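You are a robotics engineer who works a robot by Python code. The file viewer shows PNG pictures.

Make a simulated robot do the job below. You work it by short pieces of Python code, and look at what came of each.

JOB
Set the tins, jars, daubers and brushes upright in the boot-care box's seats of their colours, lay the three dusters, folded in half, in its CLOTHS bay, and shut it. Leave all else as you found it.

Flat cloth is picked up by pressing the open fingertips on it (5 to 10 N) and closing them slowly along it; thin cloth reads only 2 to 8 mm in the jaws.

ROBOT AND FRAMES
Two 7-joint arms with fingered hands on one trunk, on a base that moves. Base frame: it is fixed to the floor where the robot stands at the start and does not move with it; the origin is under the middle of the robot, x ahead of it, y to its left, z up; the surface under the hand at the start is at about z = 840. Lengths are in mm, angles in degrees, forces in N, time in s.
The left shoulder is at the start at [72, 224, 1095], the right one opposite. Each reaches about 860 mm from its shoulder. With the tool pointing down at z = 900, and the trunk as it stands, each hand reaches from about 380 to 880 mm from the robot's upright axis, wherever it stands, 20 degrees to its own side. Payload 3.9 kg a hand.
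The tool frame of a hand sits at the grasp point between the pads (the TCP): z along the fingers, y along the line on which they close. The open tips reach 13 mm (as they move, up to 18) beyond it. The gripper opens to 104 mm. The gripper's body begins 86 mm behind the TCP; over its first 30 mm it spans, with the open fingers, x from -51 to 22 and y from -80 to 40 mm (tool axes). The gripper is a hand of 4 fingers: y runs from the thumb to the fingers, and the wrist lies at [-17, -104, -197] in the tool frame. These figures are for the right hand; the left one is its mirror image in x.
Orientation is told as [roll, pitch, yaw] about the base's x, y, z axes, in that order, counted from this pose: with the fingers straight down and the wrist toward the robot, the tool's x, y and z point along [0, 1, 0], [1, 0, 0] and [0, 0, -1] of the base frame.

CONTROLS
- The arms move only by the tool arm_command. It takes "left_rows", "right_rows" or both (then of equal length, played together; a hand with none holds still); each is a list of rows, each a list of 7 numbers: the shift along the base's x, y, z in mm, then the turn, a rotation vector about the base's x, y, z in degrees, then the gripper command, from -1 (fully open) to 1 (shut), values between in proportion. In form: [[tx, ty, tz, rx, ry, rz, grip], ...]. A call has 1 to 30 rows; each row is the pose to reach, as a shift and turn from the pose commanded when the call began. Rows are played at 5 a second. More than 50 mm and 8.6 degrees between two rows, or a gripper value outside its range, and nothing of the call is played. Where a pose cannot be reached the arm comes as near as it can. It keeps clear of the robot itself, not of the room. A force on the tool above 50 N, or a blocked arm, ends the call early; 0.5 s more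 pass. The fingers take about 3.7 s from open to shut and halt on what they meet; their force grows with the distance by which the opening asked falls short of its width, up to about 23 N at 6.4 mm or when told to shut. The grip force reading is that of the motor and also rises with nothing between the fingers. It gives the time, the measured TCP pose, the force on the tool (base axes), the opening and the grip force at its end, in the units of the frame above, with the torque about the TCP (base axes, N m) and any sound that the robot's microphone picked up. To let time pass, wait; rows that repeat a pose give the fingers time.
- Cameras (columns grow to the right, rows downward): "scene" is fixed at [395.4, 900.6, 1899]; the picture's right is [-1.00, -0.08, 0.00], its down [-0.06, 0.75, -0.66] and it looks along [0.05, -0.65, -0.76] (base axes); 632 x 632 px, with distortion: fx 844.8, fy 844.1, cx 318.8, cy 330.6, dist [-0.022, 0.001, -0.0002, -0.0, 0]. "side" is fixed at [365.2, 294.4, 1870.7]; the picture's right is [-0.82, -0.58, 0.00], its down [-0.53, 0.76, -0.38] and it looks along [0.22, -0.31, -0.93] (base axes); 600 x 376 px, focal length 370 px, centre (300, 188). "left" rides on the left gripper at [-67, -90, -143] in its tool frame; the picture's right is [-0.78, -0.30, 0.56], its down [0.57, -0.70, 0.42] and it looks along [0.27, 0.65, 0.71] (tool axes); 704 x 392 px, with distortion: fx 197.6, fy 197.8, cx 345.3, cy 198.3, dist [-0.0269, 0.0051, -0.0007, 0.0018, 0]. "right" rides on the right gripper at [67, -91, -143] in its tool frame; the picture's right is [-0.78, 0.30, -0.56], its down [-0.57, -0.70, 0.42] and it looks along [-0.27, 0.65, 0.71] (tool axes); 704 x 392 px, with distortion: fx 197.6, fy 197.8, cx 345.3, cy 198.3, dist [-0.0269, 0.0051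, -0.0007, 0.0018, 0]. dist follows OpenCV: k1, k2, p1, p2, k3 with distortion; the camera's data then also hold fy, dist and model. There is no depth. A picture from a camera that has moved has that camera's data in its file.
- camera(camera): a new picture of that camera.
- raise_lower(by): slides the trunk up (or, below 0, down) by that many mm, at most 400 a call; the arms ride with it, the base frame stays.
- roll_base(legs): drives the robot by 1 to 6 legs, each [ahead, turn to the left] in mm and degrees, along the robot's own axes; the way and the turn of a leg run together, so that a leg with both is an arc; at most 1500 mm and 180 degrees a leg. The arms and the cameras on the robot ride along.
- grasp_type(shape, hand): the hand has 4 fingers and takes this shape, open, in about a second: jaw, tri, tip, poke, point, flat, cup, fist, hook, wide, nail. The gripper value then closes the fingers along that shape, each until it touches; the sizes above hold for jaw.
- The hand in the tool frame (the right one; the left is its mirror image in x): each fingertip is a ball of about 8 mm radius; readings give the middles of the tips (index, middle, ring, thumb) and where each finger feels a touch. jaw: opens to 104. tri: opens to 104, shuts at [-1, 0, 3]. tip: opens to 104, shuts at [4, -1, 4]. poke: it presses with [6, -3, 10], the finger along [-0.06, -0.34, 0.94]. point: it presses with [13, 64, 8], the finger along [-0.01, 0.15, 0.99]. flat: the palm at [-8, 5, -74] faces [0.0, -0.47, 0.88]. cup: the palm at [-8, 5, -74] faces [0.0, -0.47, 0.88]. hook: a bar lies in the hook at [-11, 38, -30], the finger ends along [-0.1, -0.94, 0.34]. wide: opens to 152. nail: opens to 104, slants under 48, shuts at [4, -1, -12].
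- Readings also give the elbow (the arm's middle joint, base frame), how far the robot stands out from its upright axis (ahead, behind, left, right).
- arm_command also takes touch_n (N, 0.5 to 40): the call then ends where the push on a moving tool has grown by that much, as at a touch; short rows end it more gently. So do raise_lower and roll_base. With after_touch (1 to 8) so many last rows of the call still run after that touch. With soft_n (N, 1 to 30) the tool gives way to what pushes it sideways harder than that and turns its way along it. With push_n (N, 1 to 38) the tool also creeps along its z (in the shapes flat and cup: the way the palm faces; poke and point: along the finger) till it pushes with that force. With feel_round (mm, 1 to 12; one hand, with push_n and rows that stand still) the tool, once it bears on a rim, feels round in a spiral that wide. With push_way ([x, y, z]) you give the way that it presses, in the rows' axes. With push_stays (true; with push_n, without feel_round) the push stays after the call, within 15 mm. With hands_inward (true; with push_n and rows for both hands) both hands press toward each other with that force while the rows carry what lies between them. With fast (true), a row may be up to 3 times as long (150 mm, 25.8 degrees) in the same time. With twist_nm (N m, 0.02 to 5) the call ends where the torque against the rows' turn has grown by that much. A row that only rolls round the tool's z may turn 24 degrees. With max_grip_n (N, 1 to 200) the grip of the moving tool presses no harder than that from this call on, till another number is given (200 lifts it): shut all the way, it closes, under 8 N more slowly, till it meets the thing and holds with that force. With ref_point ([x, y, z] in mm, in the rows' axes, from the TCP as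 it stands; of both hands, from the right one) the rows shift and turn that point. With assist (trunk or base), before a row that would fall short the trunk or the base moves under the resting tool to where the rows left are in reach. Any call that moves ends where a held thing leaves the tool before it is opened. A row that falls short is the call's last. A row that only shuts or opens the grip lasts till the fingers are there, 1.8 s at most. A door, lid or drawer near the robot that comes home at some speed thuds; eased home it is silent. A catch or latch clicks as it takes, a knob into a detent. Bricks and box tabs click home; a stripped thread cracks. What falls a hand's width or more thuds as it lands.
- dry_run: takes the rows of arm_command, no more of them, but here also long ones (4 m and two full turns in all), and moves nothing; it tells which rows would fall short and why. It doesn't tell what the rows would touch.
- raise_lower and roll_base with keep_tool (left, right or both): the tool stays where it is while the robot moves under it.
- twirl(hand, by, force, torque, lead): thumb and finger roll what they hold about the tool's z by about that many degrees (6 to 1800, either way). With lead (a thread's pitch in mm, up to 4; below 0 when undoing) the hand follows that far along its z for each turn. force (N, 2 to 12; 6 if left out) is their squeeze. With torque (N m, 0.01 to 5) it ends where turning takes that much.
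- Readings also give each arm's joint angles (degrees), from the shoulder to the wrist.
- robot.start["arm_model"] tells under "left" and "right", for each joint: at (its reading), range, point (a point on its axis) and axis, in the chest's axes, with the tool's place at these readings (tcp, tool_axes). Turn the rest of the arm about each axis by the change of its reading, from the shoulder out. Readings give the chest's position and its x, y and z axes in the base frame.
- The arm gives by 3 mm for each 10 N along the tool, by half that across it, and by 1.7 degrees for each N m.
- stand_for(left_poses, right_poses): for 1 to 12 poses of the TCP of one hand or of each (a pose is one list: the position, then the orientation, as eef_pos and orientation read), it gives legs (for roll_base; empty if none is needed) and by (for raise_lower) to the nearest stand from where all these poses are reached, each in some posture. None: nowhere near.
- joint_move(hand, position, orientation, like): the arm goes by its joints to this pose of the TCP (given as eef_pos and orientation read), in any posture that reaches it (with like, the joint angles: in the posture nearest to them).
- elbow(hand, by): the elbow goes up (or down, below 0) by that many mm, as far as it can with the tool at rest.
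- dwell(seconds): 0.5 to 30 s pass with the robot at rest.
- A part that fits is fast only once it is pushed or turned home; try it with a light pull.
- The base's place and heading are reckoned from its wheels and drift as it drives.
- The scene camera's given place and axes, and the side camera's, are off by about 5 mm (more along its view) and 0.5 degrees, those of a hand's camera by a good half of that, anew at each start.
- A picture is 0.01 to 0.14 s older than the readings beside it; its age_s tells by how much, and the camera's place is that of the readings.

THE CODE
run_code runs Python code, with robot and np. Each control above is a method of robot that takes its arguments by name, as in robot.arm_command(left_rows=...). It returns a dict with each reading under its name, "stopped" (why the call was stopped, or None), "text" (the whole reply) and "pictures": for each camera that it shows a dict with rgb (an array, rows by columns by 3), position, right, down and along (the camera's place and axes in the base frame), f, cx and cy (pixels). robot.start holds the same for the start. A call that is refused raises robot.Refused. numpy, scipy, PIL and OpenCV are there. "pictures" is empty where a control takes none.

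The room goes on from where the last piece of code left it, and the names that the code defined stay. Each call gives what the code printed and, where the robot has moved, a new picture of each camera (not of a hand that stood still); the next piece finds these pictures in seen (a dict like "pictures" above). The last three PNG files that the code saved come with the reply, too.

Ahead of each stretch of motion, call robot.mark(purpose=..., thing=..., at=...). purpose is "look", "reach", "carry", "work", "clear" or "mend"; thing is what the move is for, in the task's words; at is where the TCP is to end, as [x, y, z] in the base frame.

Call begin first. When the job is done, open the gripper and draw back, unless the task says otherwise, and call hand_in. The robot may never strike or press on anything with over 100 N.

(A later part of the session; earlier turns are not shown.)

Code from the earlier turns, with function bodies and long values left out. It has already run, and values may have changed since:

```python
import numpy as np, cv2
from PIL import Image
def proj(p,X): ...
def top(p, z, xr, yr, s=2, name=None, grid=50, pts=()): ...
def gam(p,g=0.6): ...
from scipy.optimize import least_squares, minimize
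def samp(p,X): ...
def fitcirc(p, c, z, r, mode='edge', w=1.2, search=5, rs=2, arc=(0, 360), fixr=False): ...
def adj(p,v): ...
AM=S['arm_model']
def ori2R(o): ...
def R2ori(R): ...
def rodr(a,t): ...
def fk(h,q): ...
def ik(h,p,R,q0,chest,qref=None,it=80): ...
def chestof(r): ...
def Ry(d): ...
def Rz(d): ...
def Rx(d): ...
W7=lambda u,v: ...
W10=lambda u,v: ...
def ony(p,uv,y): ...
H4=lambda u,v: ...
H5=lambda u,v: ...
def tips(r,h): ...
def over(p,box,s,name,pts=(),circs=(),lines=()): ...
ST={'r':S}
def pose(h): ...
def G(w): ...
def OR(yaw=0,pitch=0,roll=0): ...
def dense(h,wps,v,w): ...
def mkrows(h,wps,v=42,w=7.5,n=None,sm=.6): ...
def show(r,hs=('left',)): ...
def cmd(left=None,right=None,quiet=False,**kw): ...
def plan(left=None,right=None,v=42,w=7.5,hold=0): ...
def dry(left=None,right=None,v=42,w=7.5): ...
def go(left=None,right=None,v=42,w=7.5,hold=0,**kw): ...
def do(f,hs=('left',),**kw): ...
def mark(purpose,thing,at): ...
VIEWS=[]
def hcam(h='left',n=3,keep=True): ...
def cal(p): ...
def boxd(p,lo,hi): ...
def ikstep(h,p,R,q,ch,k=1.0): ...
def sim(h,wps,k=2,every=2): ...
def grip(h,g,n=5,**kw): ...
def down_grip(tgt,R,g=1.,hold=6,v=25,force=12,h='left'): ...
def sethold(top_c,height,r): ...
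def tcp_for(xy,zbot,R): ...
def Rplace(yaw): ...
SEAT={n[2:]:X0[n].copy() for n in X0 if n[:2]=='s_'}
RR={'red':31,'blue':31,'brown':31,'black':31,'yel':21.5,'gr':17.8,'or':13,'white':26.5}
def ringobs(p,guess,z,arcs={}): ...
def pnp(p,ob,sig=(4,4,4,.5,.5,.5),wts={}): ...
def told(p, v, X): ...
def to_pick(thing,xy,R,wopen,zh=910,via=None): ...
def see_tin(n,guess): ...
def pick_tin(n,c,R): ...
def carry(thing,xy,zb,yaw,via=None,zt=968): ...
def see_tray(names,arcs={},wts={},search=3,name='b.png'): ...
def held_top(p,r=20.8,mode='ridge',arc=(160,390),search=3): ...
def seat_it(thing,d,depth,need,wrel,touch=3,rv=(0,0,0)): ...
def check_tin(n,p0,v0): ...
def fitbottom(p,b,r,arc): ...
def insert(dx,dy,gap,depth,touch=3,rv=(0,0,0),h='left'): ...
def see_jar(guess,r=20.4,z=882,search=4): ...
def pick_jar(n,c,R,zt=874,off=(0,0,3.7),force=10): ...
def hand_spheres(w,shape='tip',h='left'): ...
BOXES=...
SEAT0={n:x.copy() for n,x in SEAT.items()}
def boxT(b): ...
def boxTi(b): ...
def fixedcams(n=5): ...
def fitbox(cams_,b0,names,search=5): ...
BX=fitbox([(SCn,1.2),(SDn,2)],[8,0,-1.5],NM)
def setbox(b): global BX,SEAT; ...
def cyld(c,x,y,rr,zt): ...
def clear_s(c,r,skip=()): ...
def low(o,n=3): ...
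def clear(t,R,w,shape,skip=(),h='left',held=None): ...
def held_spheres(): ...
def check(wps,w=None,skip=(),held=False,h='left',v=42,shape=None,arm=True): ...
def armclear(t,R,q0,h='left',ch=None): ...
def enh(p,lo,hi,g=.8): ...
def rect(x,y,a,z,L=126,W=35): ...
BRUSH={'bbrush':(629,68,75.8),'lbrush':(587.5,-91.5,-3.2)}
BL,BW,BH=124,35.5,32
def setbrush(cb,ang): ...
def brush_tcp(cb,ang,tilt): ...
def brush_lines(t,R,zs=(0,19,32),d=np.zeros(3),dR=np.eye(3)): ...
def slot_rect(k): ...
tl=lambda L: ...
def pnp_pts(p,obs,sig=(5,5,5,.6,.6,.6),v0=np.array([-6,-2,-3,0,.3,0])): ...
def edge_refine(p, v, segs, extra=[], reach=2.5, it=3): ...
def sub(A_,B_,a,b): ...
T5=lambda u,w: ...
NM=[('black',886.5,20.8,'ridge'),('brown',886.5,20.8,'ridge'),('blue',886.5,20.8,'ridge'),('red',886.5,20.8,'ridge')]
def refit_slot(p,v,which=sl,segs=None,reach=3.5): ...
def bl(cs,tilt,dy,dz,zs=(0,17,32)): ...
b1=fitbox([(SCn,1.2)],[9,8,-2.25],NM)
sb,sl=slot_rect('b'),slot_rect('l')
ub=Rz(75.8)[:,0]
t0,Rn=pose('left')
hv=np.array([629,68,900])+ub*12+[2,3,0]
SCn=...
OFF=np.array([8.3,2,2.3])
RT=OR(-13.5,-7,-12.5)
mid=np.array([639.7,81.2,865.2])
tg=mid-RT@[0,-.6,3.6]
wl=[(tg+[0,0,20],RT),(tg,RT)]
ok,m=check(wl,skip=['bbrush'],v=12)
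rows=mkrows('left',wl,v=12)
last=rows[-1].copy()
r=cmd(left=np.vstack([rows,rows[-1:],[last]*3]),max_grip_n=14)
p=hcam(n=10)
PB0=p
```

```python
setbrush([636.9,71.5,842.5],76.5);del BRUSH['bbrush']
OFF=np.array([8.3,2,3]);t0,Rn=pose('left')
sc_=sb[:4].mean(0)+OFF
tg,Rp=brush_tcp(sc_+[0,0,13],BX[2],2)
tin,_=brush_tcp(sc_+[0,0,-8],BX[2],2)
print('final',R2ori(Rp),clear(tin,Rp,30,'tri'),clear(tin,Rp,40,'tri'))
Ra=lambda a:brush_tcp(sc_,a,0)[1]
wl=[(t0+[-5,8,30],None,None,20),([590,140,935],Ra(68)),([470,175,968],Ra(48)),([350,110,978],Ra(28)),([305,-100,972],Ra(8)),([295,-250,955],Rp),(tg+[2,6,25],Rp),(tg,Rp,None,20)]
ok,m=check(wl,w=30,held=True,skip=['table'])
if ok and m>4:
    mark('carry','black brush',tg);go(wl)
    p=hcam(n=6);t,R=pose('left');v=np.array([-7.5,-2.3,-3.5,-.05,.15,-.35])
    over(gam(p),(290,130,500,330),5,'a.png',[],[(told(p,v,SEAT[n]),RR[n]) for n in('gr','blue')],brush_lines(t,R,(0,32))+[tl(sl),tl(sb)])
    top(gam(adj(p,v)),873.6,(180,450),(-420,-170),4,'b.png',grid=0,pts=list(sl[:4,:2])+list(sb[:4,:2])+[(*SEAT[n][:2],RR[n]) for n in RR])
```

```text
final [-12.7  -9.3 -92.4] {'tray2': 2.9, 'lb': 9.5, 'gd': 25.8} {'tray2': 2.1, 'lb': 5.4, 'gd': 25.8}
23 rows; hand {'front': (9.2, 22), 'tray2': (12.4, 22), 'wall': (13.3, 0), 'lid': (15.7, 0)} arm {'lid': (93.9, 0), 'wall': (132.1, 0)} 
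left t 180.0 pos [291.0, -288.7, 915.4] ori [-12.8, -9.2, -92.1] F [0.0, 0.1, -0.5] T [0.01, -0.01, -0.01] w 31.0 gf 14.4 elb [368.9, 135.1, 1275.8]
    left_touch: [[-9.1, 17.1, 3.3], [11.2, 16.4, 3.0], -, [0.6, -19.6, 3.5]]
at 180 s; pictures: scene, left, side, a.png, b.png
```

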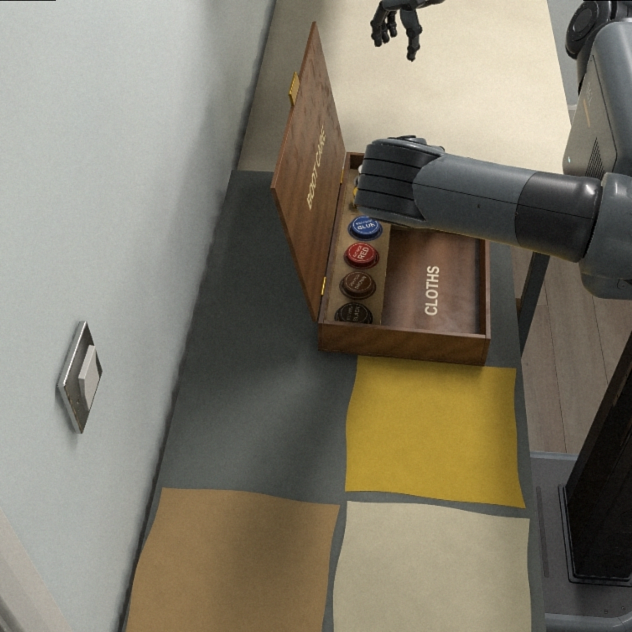

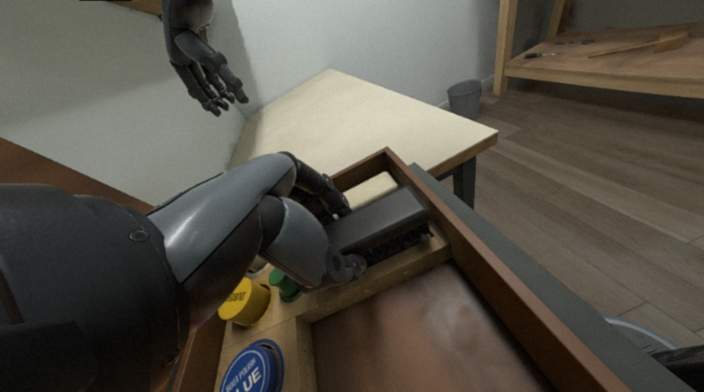

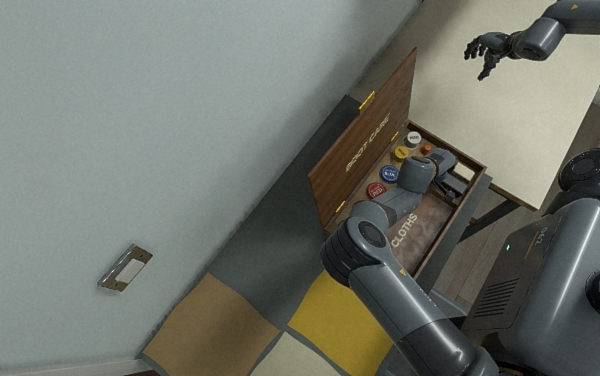

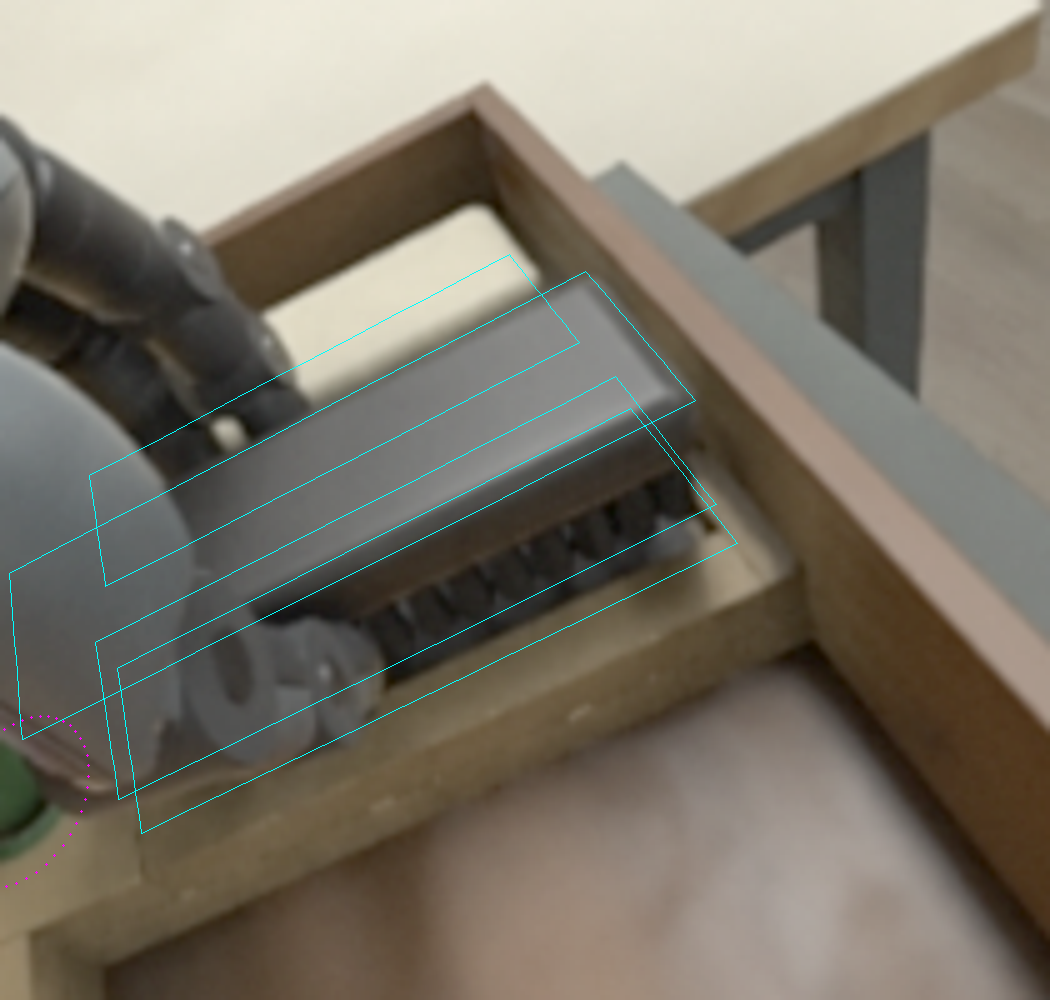

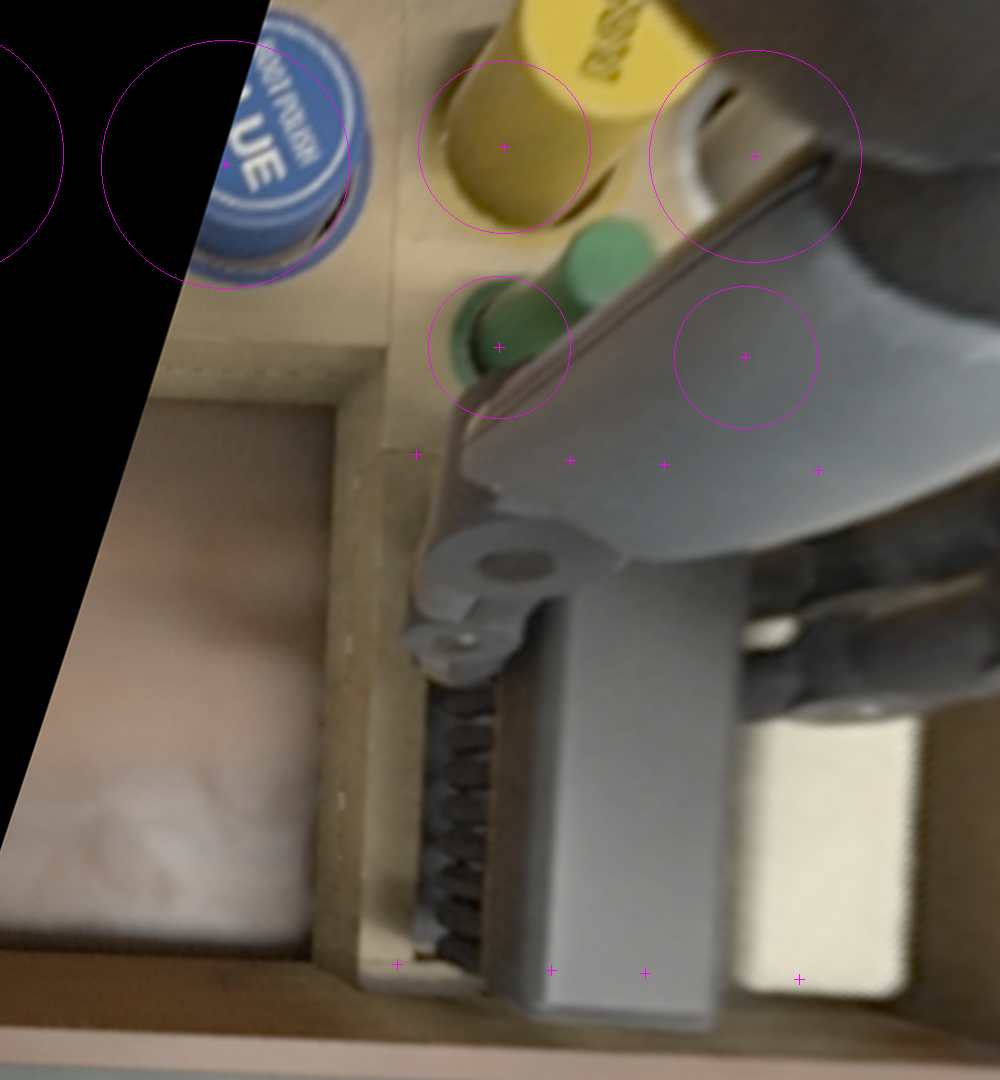

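```python
q=adj(p,v);T4=lambda u,w:proj(q,[450-w/4,-170-u/4,873.6]);T=boxT(BX)
cgb=fitcirc(q,SEAT['blue']+[1,-5.3,0],873.6,31,'edge',w=.9,search=2,rs=0,arc=(165,275),fixr=True)
cg=fitcirc(q,SEAT['gr']+[1,-5.3,0],873.6,17.8,'edge',w=.9,search=2,rs=0,arc=(10,130),fixr=True);print(cgb[0]-SEAT['blue'],cg[0]-SEAT['gr'])
obs=[(sb[0],T4(414,957),.4),(T([357,-267.3,873.6]),T4(386,347),.5),(SEAT['blue'],cgb[1],.5),(SEAT['gr'],cg[1],.5)]
v2=pnp_pts(p,obs,v0=np.array([-8,2,-3.5,0,.2,-.3]))
bayR=(T([203,-267.3,873.6]),T([357,-267.3,873.6]));bayB=(T([357,-267.3,873.6]),T([357,-215,873.6]))
v2=edge_refine(p,v2,[sub(sb[0],sb[1],.04,.5),sub(*bayR,.03,.95),sub(*bayB,.1,.95)],obs,reach=1.5)
SL=np.array([told(p,v2,x) for x in sb]);print(SL[:4],'centre',SL[:4].mean(0),'angle',np.degrees(np.arctan2(*(SL[1]-SL[0])[[1,0]])))
Bl=brush_lines(t,R,(0,))[0];print(Bl[:4],Bl[:4].mean(0),np.degrees(np.arctan2(*(Bl[1]-Bl[0])[[1,0]])))
top(gam(adj(p,v2)),873.6,(180,450),(-420,-170),4,'b.png',grid=0,pts=list(sl[:4,:2])+list(sb[:4,:2])+[(*SEAT[n][:2],RR[n]) for n in RR]+[bayR[0][:2],bayR[1][:2]])
im=Image.new('RGB',(1600,800));box=(350,170,450,270)
im.paste(over(gam(p,.5),box,8,None,[],[],brush_lines(t,R,(0,17,32))),(0,0));im.paste(over(enh(PB0,5,120),box,8,None,[],[],brush_lines(PB0['tcp'],PB0['R'],(0,17,32))),(800,0));im.save('a.png')
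```

```text
[   0.9   -5.6 -842.6] [   0.8   -5.1 -855.8]
pnp [-7.6, 3.16, -1.63, -0.02, 0.62, -0.18] res [ 0.  -0.4 -0.3  1.5  0.  -0.6  0.3 -0.4]
v [-6.25, 3.91, -1.26, -0.13, 0.97, -0.26] res mm [ 0.6  0.4 -0.4 -0.3 -0.4 -0. ]
[[ 218.6 -273.1  873.9]
 [ 346.  -277.3  876. ]
 [ 344.7 -315.8  875.9]
 [ 217.3 -311.6  873.8]] centre [ 281.7 -294.5  874.9] angle -1.894529405267291
[[ 217.7 -304.5  890.1]
 [ 341.6 -308.7  889.9]
 [ 342.8 -273.2  888.7]
 [ 218.9 -269.1  888.9]] [ 280.3 -288.9  889.4] -1.9160977555788141
at 180 s; pictures: b.png, a.png
```

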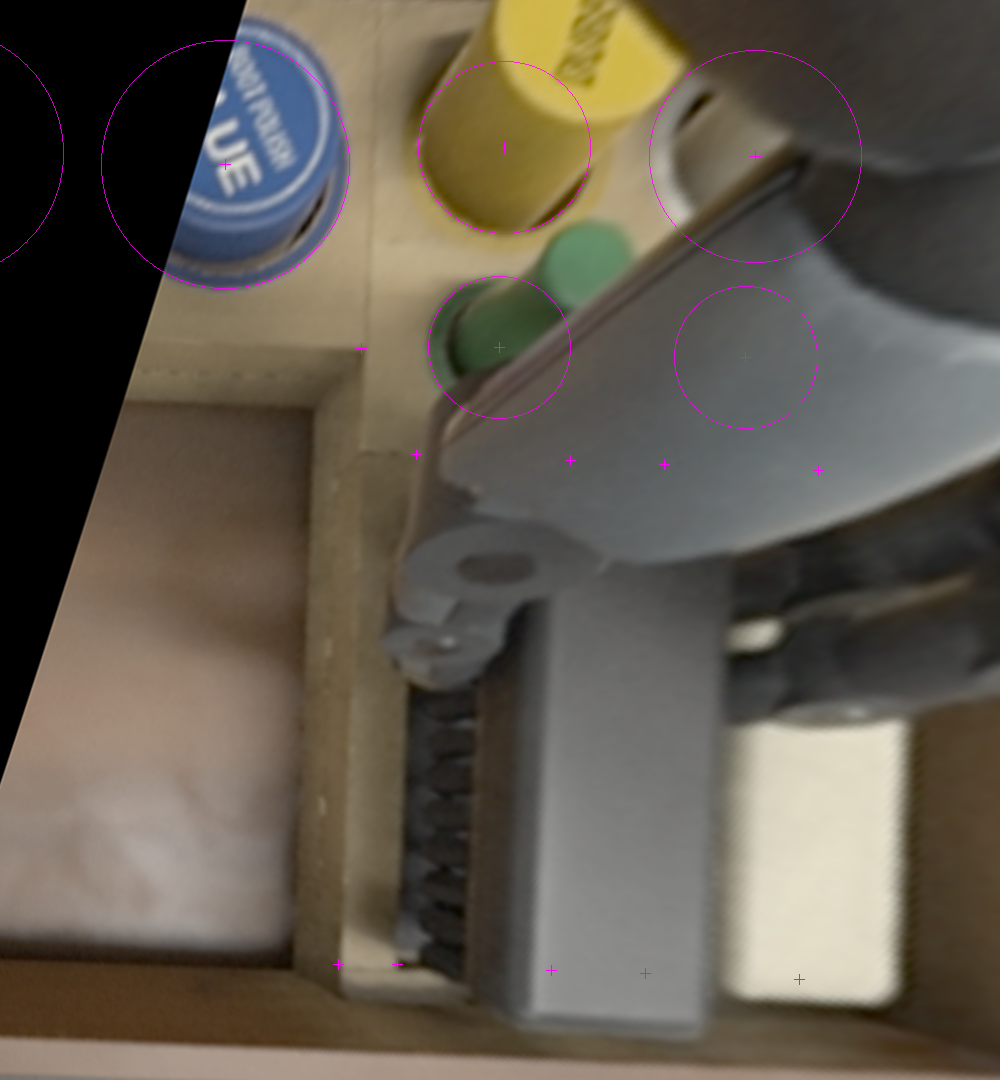

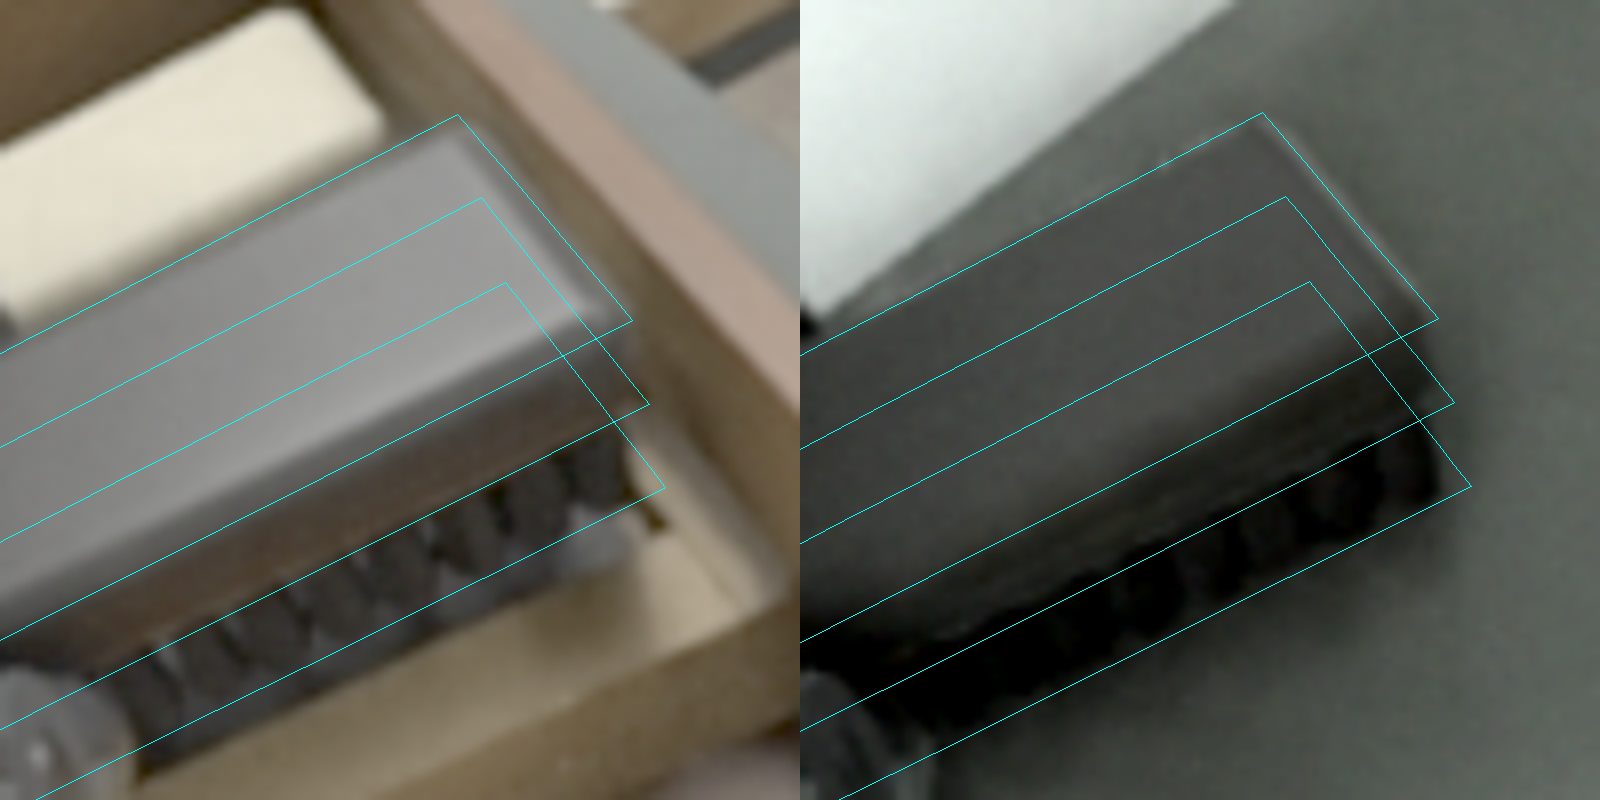

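```python
pv=[q for q in VIEWS if abs(q['tcp'][2]-941.6)<.2][0];qv=adj(cal(pv),np.array([-7.22,-2.46,-3.79,-0.11,0.18,-0.46]));Told=boxT([9.7,5.2,-2.5])
def edge_off(q,A_,B_,reach=2):
    A_,B_=np.array(A_,float),np.array(B_,float);u=(B_-A_)/np.linalg.norm(B_-A_);n=np.array([-u[1],u[0],0]);S_=np.linspace(A_,B_,25);ds=np.arange(-reach,reach+.01,.1)
    g=[np.linalg.norm((samp(q,S_+n*(d+.6))-samp(q,S_+n*(d-.6))).mean(0)) for d in ds];return round(ds[int(np.argmax(g))],2),round(max(g))
for nm,a,b_ in [('bayR front',[210,-267.3],[260,-267.3]),('bayR back',[270,-267.3],[330,-267.3]),('slot left',[210,-282],[260,-282]),('slot left b',[270,-282],[325,-282]),('slot front',[203.5,-315],[203.5,-286])]:
    print(nm,edge_off(qv,Told([*a,873.6]),Told([*b_,873.6])),edge_off(adj(p,v2),T([*a,873.6]),T([*b_,873.6])))
# features: radii of rings tell the depth too
q2=adj(p,v2)
print(fitcirc(q2,SEAT['blue'],886.5,20.8,'ridge',w=1,search=2,rs=1,arc=(150,360))[0]-[*SEAT['blue'][:2],0],fitcirc(q2,SEAT['yel'],902,20.4,'edge',w=.8,search=2,rs=1,arc=(60,330))[0]-[*SEAT['yel'][:2],0],fitcirc(q2,SEAT['gr'],900,10,'edge',w=.8,search=3,rs=1)[0]-[*SEAT['gr'][:2],0])
print(fitcirc(qv,Told(SEAT0['yel']),902,20.4,'edge',w=.8,search=2,rs=1)[0]-[*Told(SEAT0['yel'])[:2],0],fitcirc(qv,Told(SEAT0['gr']),900,10,'edge',w=.8,search=3,rs=1)[0]-[*Told(SEAT0['gr'])[:2],0])
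def fit_const(zt):
    def f(x):
        qq=adj(p,x);r=[(x[3:]-[0,.25,-.3])/[.3,.25,.4]]+[(proj(qq,X)-uv)/s for X,uv,s in obs];return np.concatenate(r+([[(told(p,x,sb[0])[2]-zt)/.1]] if zt else []))
    o=least_squares(f,v2);S_=np.array([told(p,o.x,x) for x in sb]);print(zt,o.x.round(2),round(o.cost,2),S_[0],S_[:4].mean(0),np.degrees(np.arctan2(*(S_[1]-S_[0])[[1,0]])).round(2))
for zt in(None,874,875.5,877,878.5):fit_const(zt)
```

```text
bayR front (np.float64(-0.7), 157) (np.float64(-0.4), 23)
bayR back (np.float64(-0.9), 124) (np.float64(-1.5), 6)
slot left (np.float64(0.0), 114) (np.float64(0.4), 21)
slot left b (np.float64(-0.1), 106) (np.float64(-0.2), 5)
slot front (np.float64(0.0), 72) (np.float64(1.5), 16)
[-0.6  2.  20.8] [ 1.1  1.6 20.7] [2.3 0.5 9.1]
[ 0.6  0.8 20.3] [ 0.7 -0.1 10.1]
None [-8.6  3.  -2.  -0.   0.4 -0.1] 2.17 [ 218.8 -272.4  875.2] [ 281.8 -294.   875.7] -2.06
874 [-7.5  3.5 -1.  -0.1  0.7 -0.2] 3.63 [ 218.8 -273.   874. ] [ 281.9 -294.3  874.7] -1.92
875.5 [-8.8  2.9 -2.2 -0.   0.3 -0.1] 2.23 [ 218.8 -272.3  875.5] [ 281.8 -293.9  875.8] -2.09
877 [-10.2   2.2  -3.3   0.   -0.    0.1] 5.07 [ 218.7 -271.7  877. ] [ 281.7 -293.4  876.9] -2.27
878.5 [-11.6   1.6  -4.4   0.1  -0.4   0.3] 12.11 [ 218.7 -271.   878.4] [ 281.6 -293.   878. ] -2.45
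at 180 s; pictures: none, as the robot has not moved
```

```python
mark('carry','black brush',t+[1.5,-4.9,-22])
r=insert(1.4,-4.9,13.1,9,touch=2.5,rv=(0,0,-.15))
p=hcam(n=5);t,R=pose('left');print(brush_lines(t,R,(0,))[0][:4])
over(gam(p,.5),(320,160,470,300),7,'a.png',[],[],brush_lines(t,R,(0,32))+[SL])
```

```text
left t 181.9 pos [292.3, -293.6, 894.5] ori [-12.8, -9.2, -92.1] F [0.1, 0.6, 1.4] T [0.05, -0.02, 0.0] w 31.0 gf 13.5 elb [365.1, 128.9, 1256.9]
    left_touch: [[-9.4, 16.4, 2.7], [11.7, 17.0, 3.1], -, [1.2, -20.1, 3.7]]
moved [  1.3  -4.9 -20.9] into seat 7.8
[[ 219.  -309.4  869.2]
 [ 342.9 -313.6  869. ]
 [ 344.1 -278.1  867.8]
 [ 220.2 -274.   868. ]]
at 182 s; pictures: scene, left, side, a.png
```

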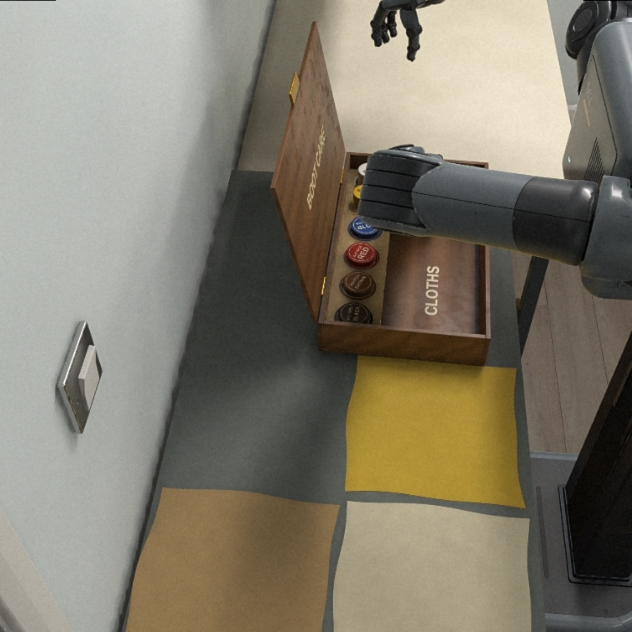

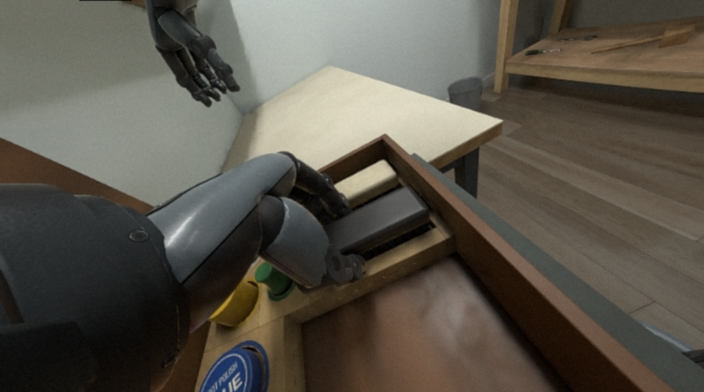

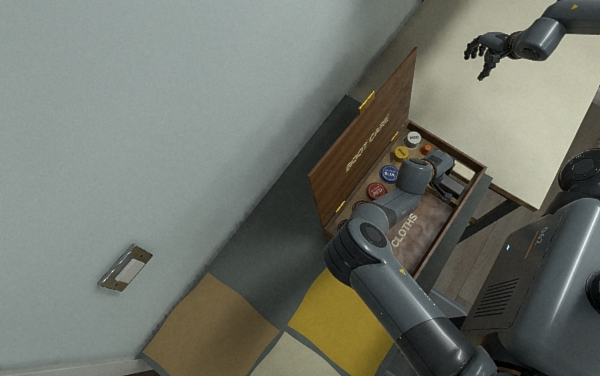

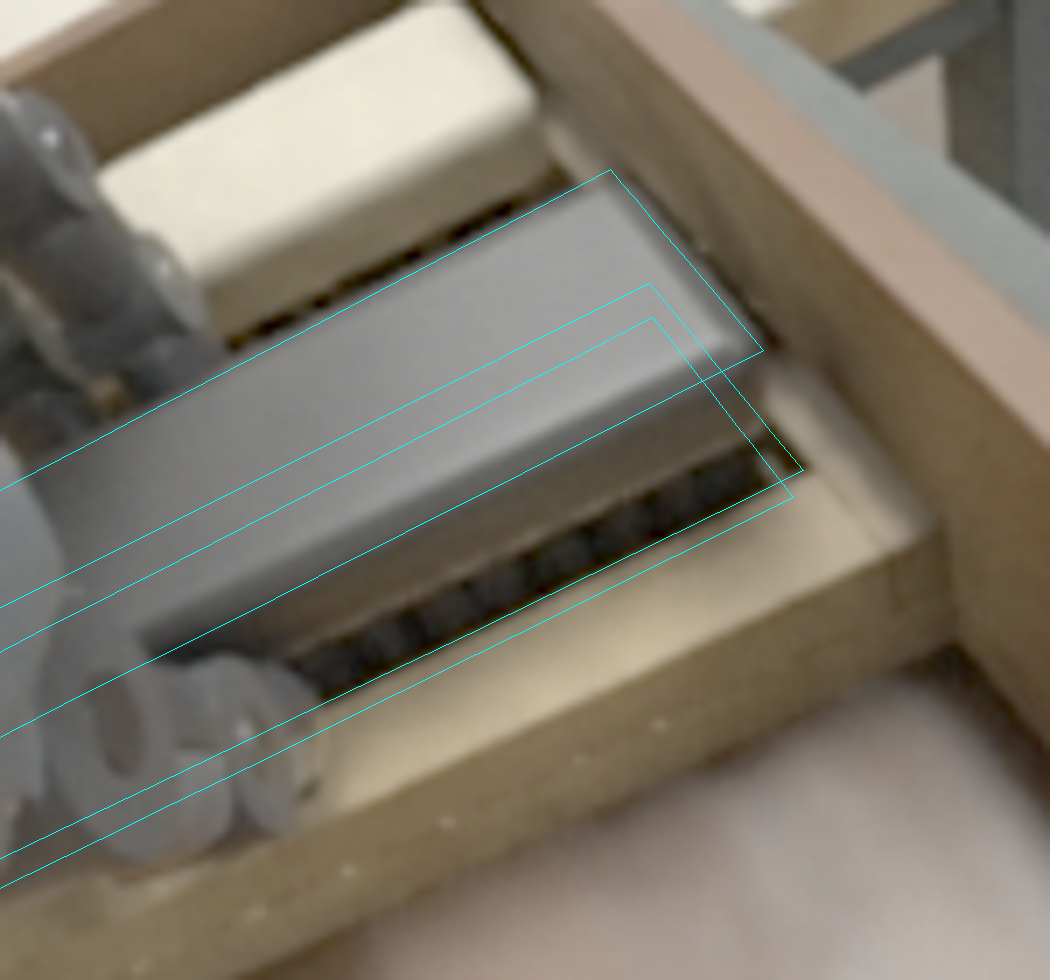

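```python
import time
p,R=pose('left')
mark('clear','black brush',p+[0,0,50])
r=cmd(left=[[0,0,.5,0,0,0,G(40)],[0,0,1,0,0,0,G(40)],[0,0,2,0,0,0,G(40)],[0,0,10,0,0,0,G(40)],[0,0,28,0,0,0,G(40)],[0,0,50,0,0,0,G(40)]])
lf=hcam('left');SCn,SDn=fixedcams(5)
Image.fromarray(gam(lf['rgb'],.6) if False else lf['rgb']).resize((1408,784),Image.BICUBIC).save('a.png')
top(SCn,885,(130,560),(-450,100),s=2,name='b.png')
```

```text
left t 184.2 pos [292.4, -293.7, 944.4] ori [-12.7, -9.2, -92.1] F [-0.2, 0.2, -0.1] T [-0.03, -0.02, 0.01] w 39.7 gf 0.1 elb [367.9, 132.1, 1302.8]
at 184 s; pictures: scene, left, side, a.png, b.png
```

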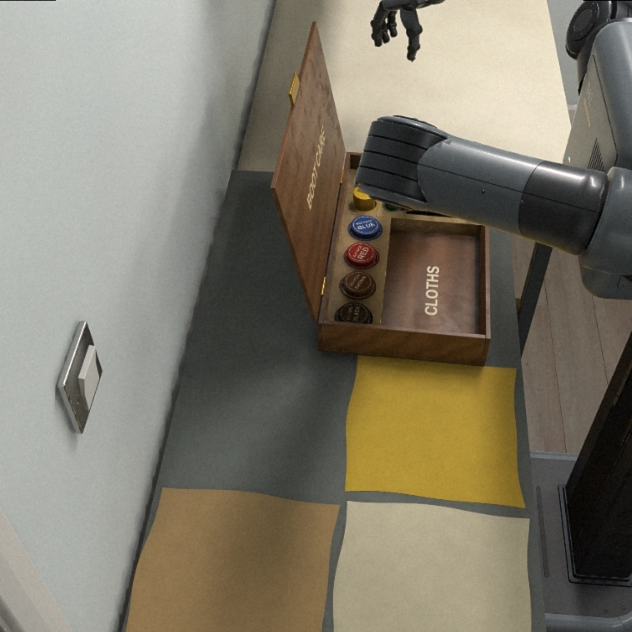

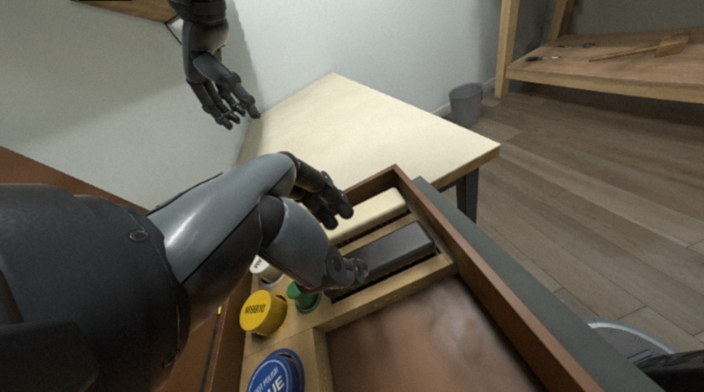

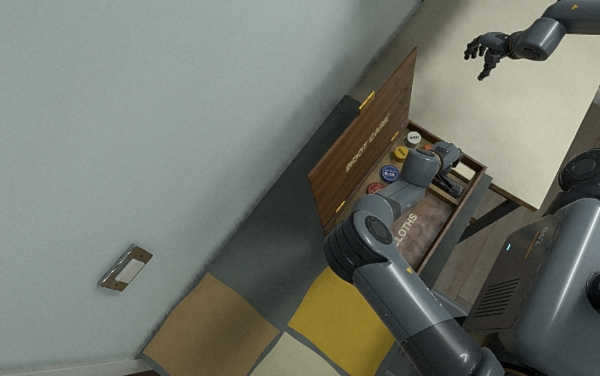

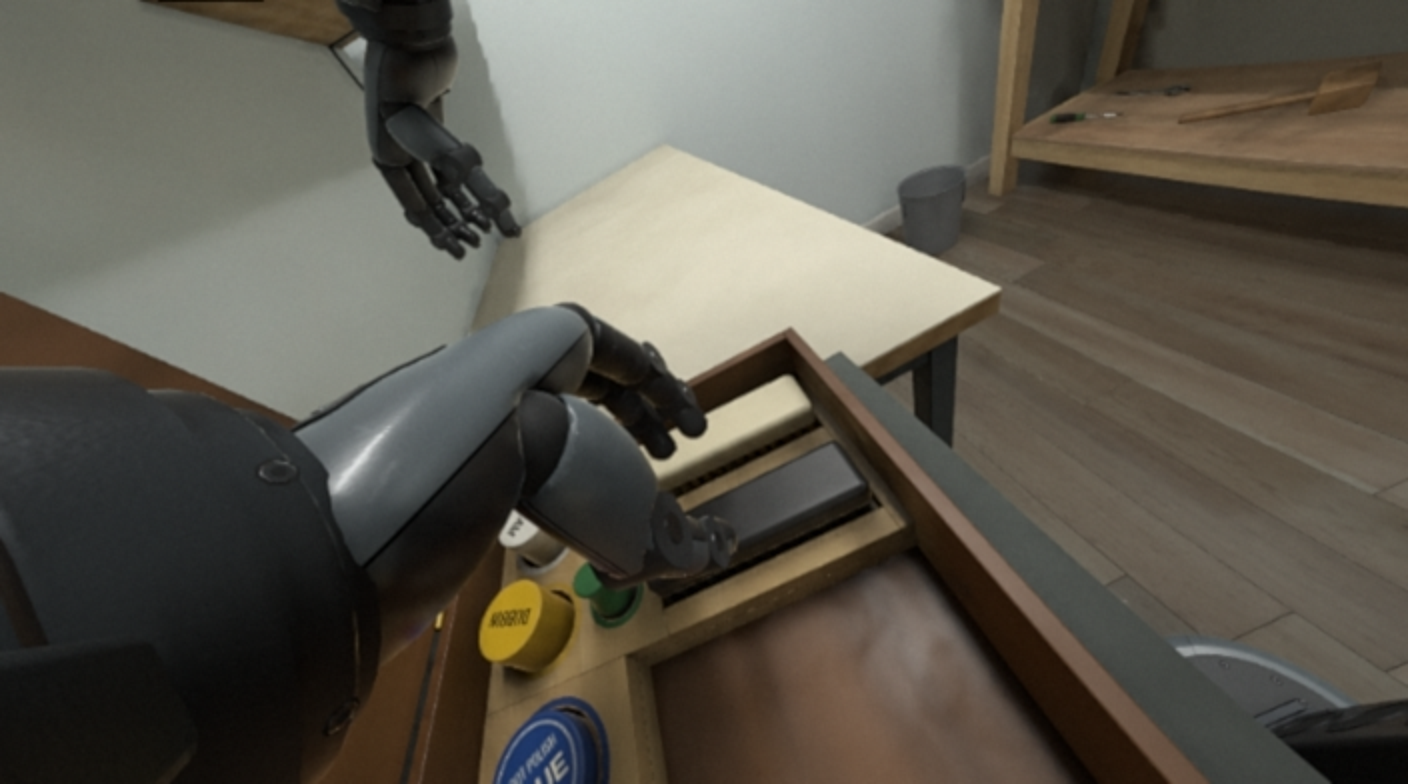

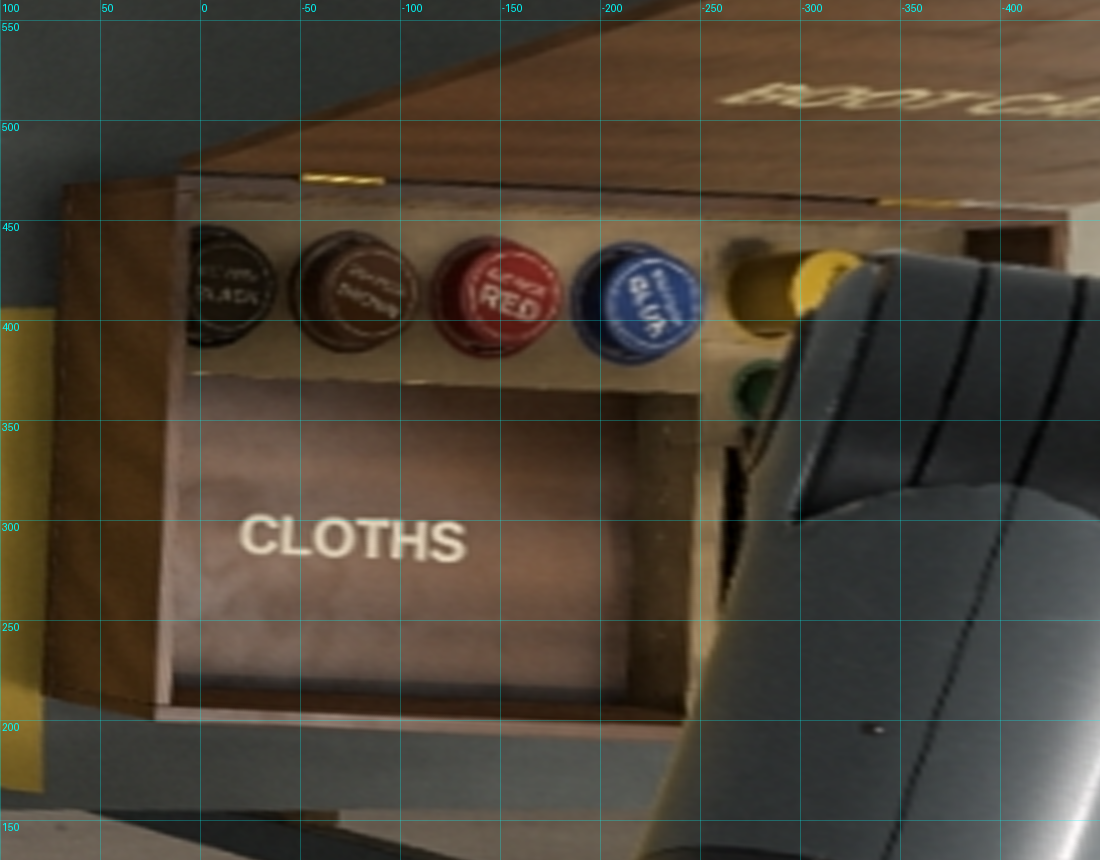

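```python
print(BX, sb, sl)
top(SCn,841,(100,700),(-20,600),s=1.8,name='b.png')
top(SDn,841,(100,700),(-20,600),s=1.8,name='c.png')
Image.fromarray(lf['rgb']).crop((240,150,480,340)).resize((1200,950),Image.BICUBIC).save('a.png')
```

```text
[ 8.9  8.1 -2.2] [[ 208.8 -269.4  873.6]
 [ 336.3 -274.2  873.6]
 [ 334.8 -312.7  873.6]
 [ 207.4 -307.9  873.6]
 [ 208.8 -269.4  873.6]] [[ 206.5 -331.4  873.6]
 [ 333.9 -336.2  873.6]
 [ 332.5 -374.6  873.6]
 [ 205.1 -369.8  873.6]
 [ 206.5 -331.4  873.6]]
at 184 s; pictures: b.png, c.png, a.png
```

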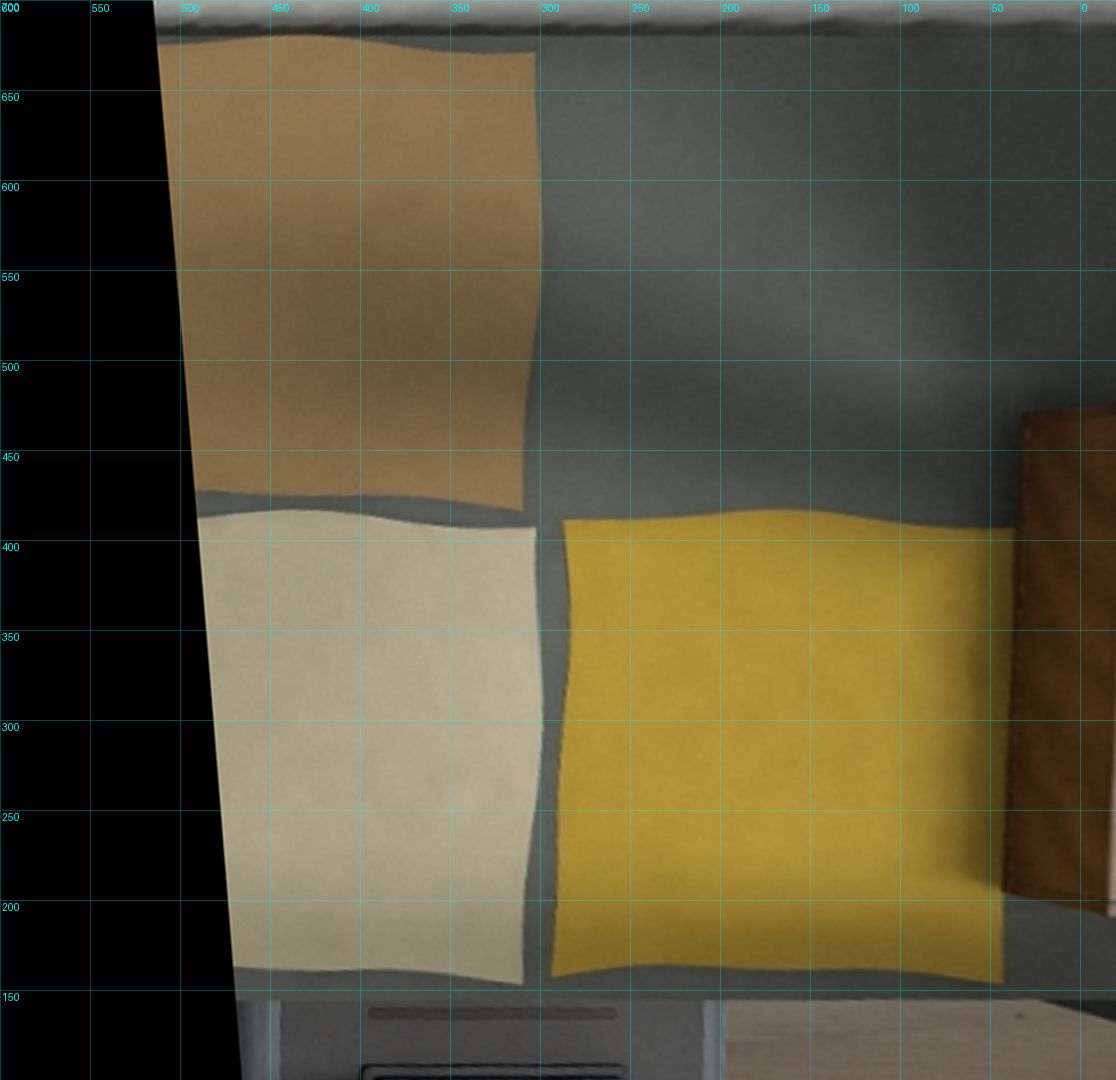

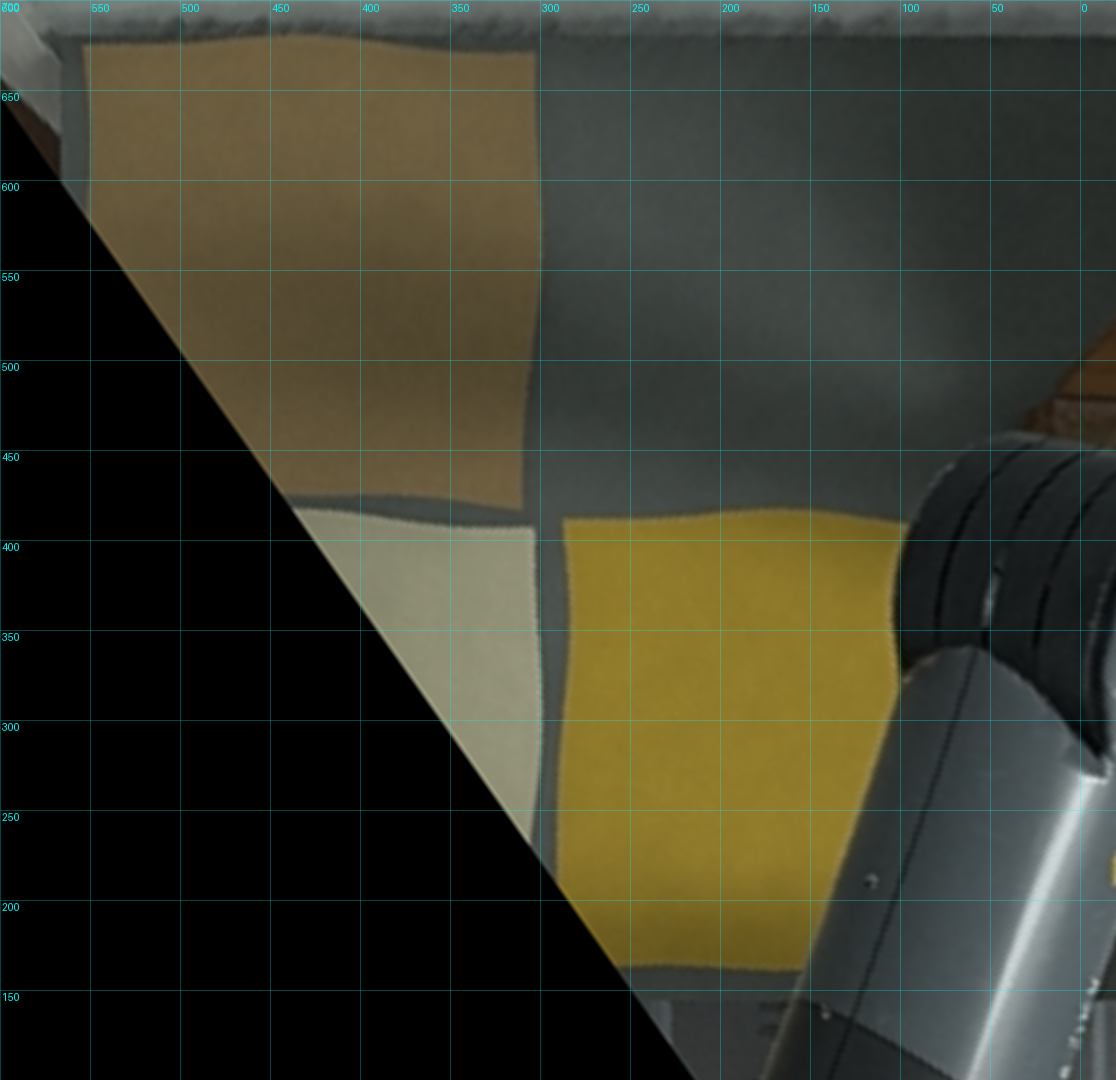

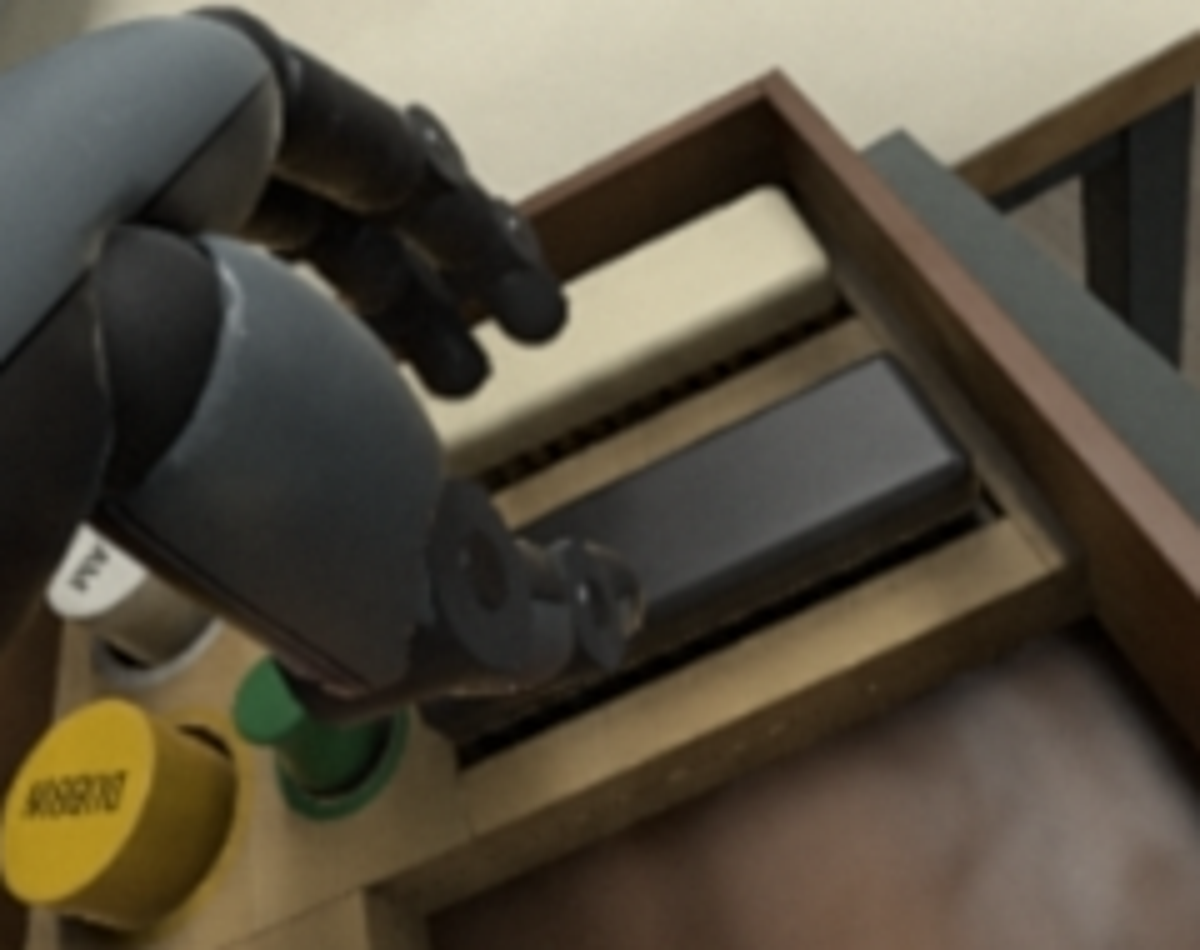

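```python
def P6(p,R):return [float(x) for x in p]+[float(x) for x in R2ori(R)]
hs=95
K={'yel':(np.array([285,178,852.]),0),'wht':(np.array([285,428,852.]),0),'tan':(np.array([548,428,852.]),0),'bayA':(np.array([225,-110,965.]),0),'bayB':(np.array([325,-113,885.]),20)}
def both(keys):
    L=[P6(K[k][0]+[0,hs,0],OR(0,K[k][1])) for k in keys];Rr=[P6(K[k][0]-[0,hs,0],OR(0,K[k][1])) for k in keys]
    r=robot.stand_for(left_poses=L,right_poses=Rr);print(keys,{k:v for k,v in r.items() if k in('legs','by')}, r['text'].split('\n')[0])
both(['bayA','bayB']);both(['yel','bayA','bayB']);both(['yel','wht','bayA','bayB']);both(list(K));both(['tan']);both(['wht'])
q=AM['left']['at'];t_,R_,pts,axs=fk('left',[0,0,0,2,0,0,0]);print(pts.round(),np.linalg.norm(pts[5]-pts[1]),np.linalg.norm(pts[6]-pts[1]))
print(AM['right']['range'],AM['right']['at'])
```

```text
['bayA', 'bayB'] {'legs': [[0.0, -26.6], [-167.7, 0.0], [0.0, 26.6]], 'by': 0.0} legs: [[0.0, -26.6], [-167.7, 0.0], [0.0, 26.6]]
['yel', 'bayA', 'bayB'] {'legs': [[0.0, -26.6], [-167.7, 0.0], [0.0, 26.6]], 'by': 0.0} legs: [[0.0, -26.6], [-167.7, 0.0], [0.0, 26.6]]
['yel', 'wht', 'bayA', 'bayB'] {'legs': [[0.0, -63.4], [-167.7, 0.0], [0.0, 63.4]], 'by': 100.0} legs: [[0.0, -63.4], [-167.7, 0.0], [0.0, 63.4]]
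['yel', 'wht', 'tan', 'bayA', 'bayB'] {'legs': None, 'by': None} legs: None
['tan'] {'legs': [[0.0, -76.0], [-309.2, 0.0], [0.0, 76.0]], 'by': -100.0} legs: [[0.0, -76.0], [-309.2, 0.0], [0.0, 76.0]]
['wht'] {'legs': [[0.0, -90.0], [-150.0, 0.0], [0.0, 90.0]], 'by': 100.0} legs: [[0.0, -90.0], [-150.0, 0.0], [0.0, 90.0]]
[[  70.  154.    0.]
 [  70.  223.    0.]
 [  70.  223.  -87.]
 [ 100.  223. -289.]
 [  74.  223. -399.]
 [  82.  285. -631.]
 [  84.  285. -686.]] 634.0578464583722 688.7887147945726
[[-66.0, 170.0], [-23.0, 147.0], [-147.0, 147.0], [2.0, 144.0], [-164.0, 164.0], [-115.0, 115.0], [-172.0, 172.0]] [80.74, 65.71, -46.78, 94.77, -107.82, 88.22, -135.74]
at 184 s; pictures: scene, side
```

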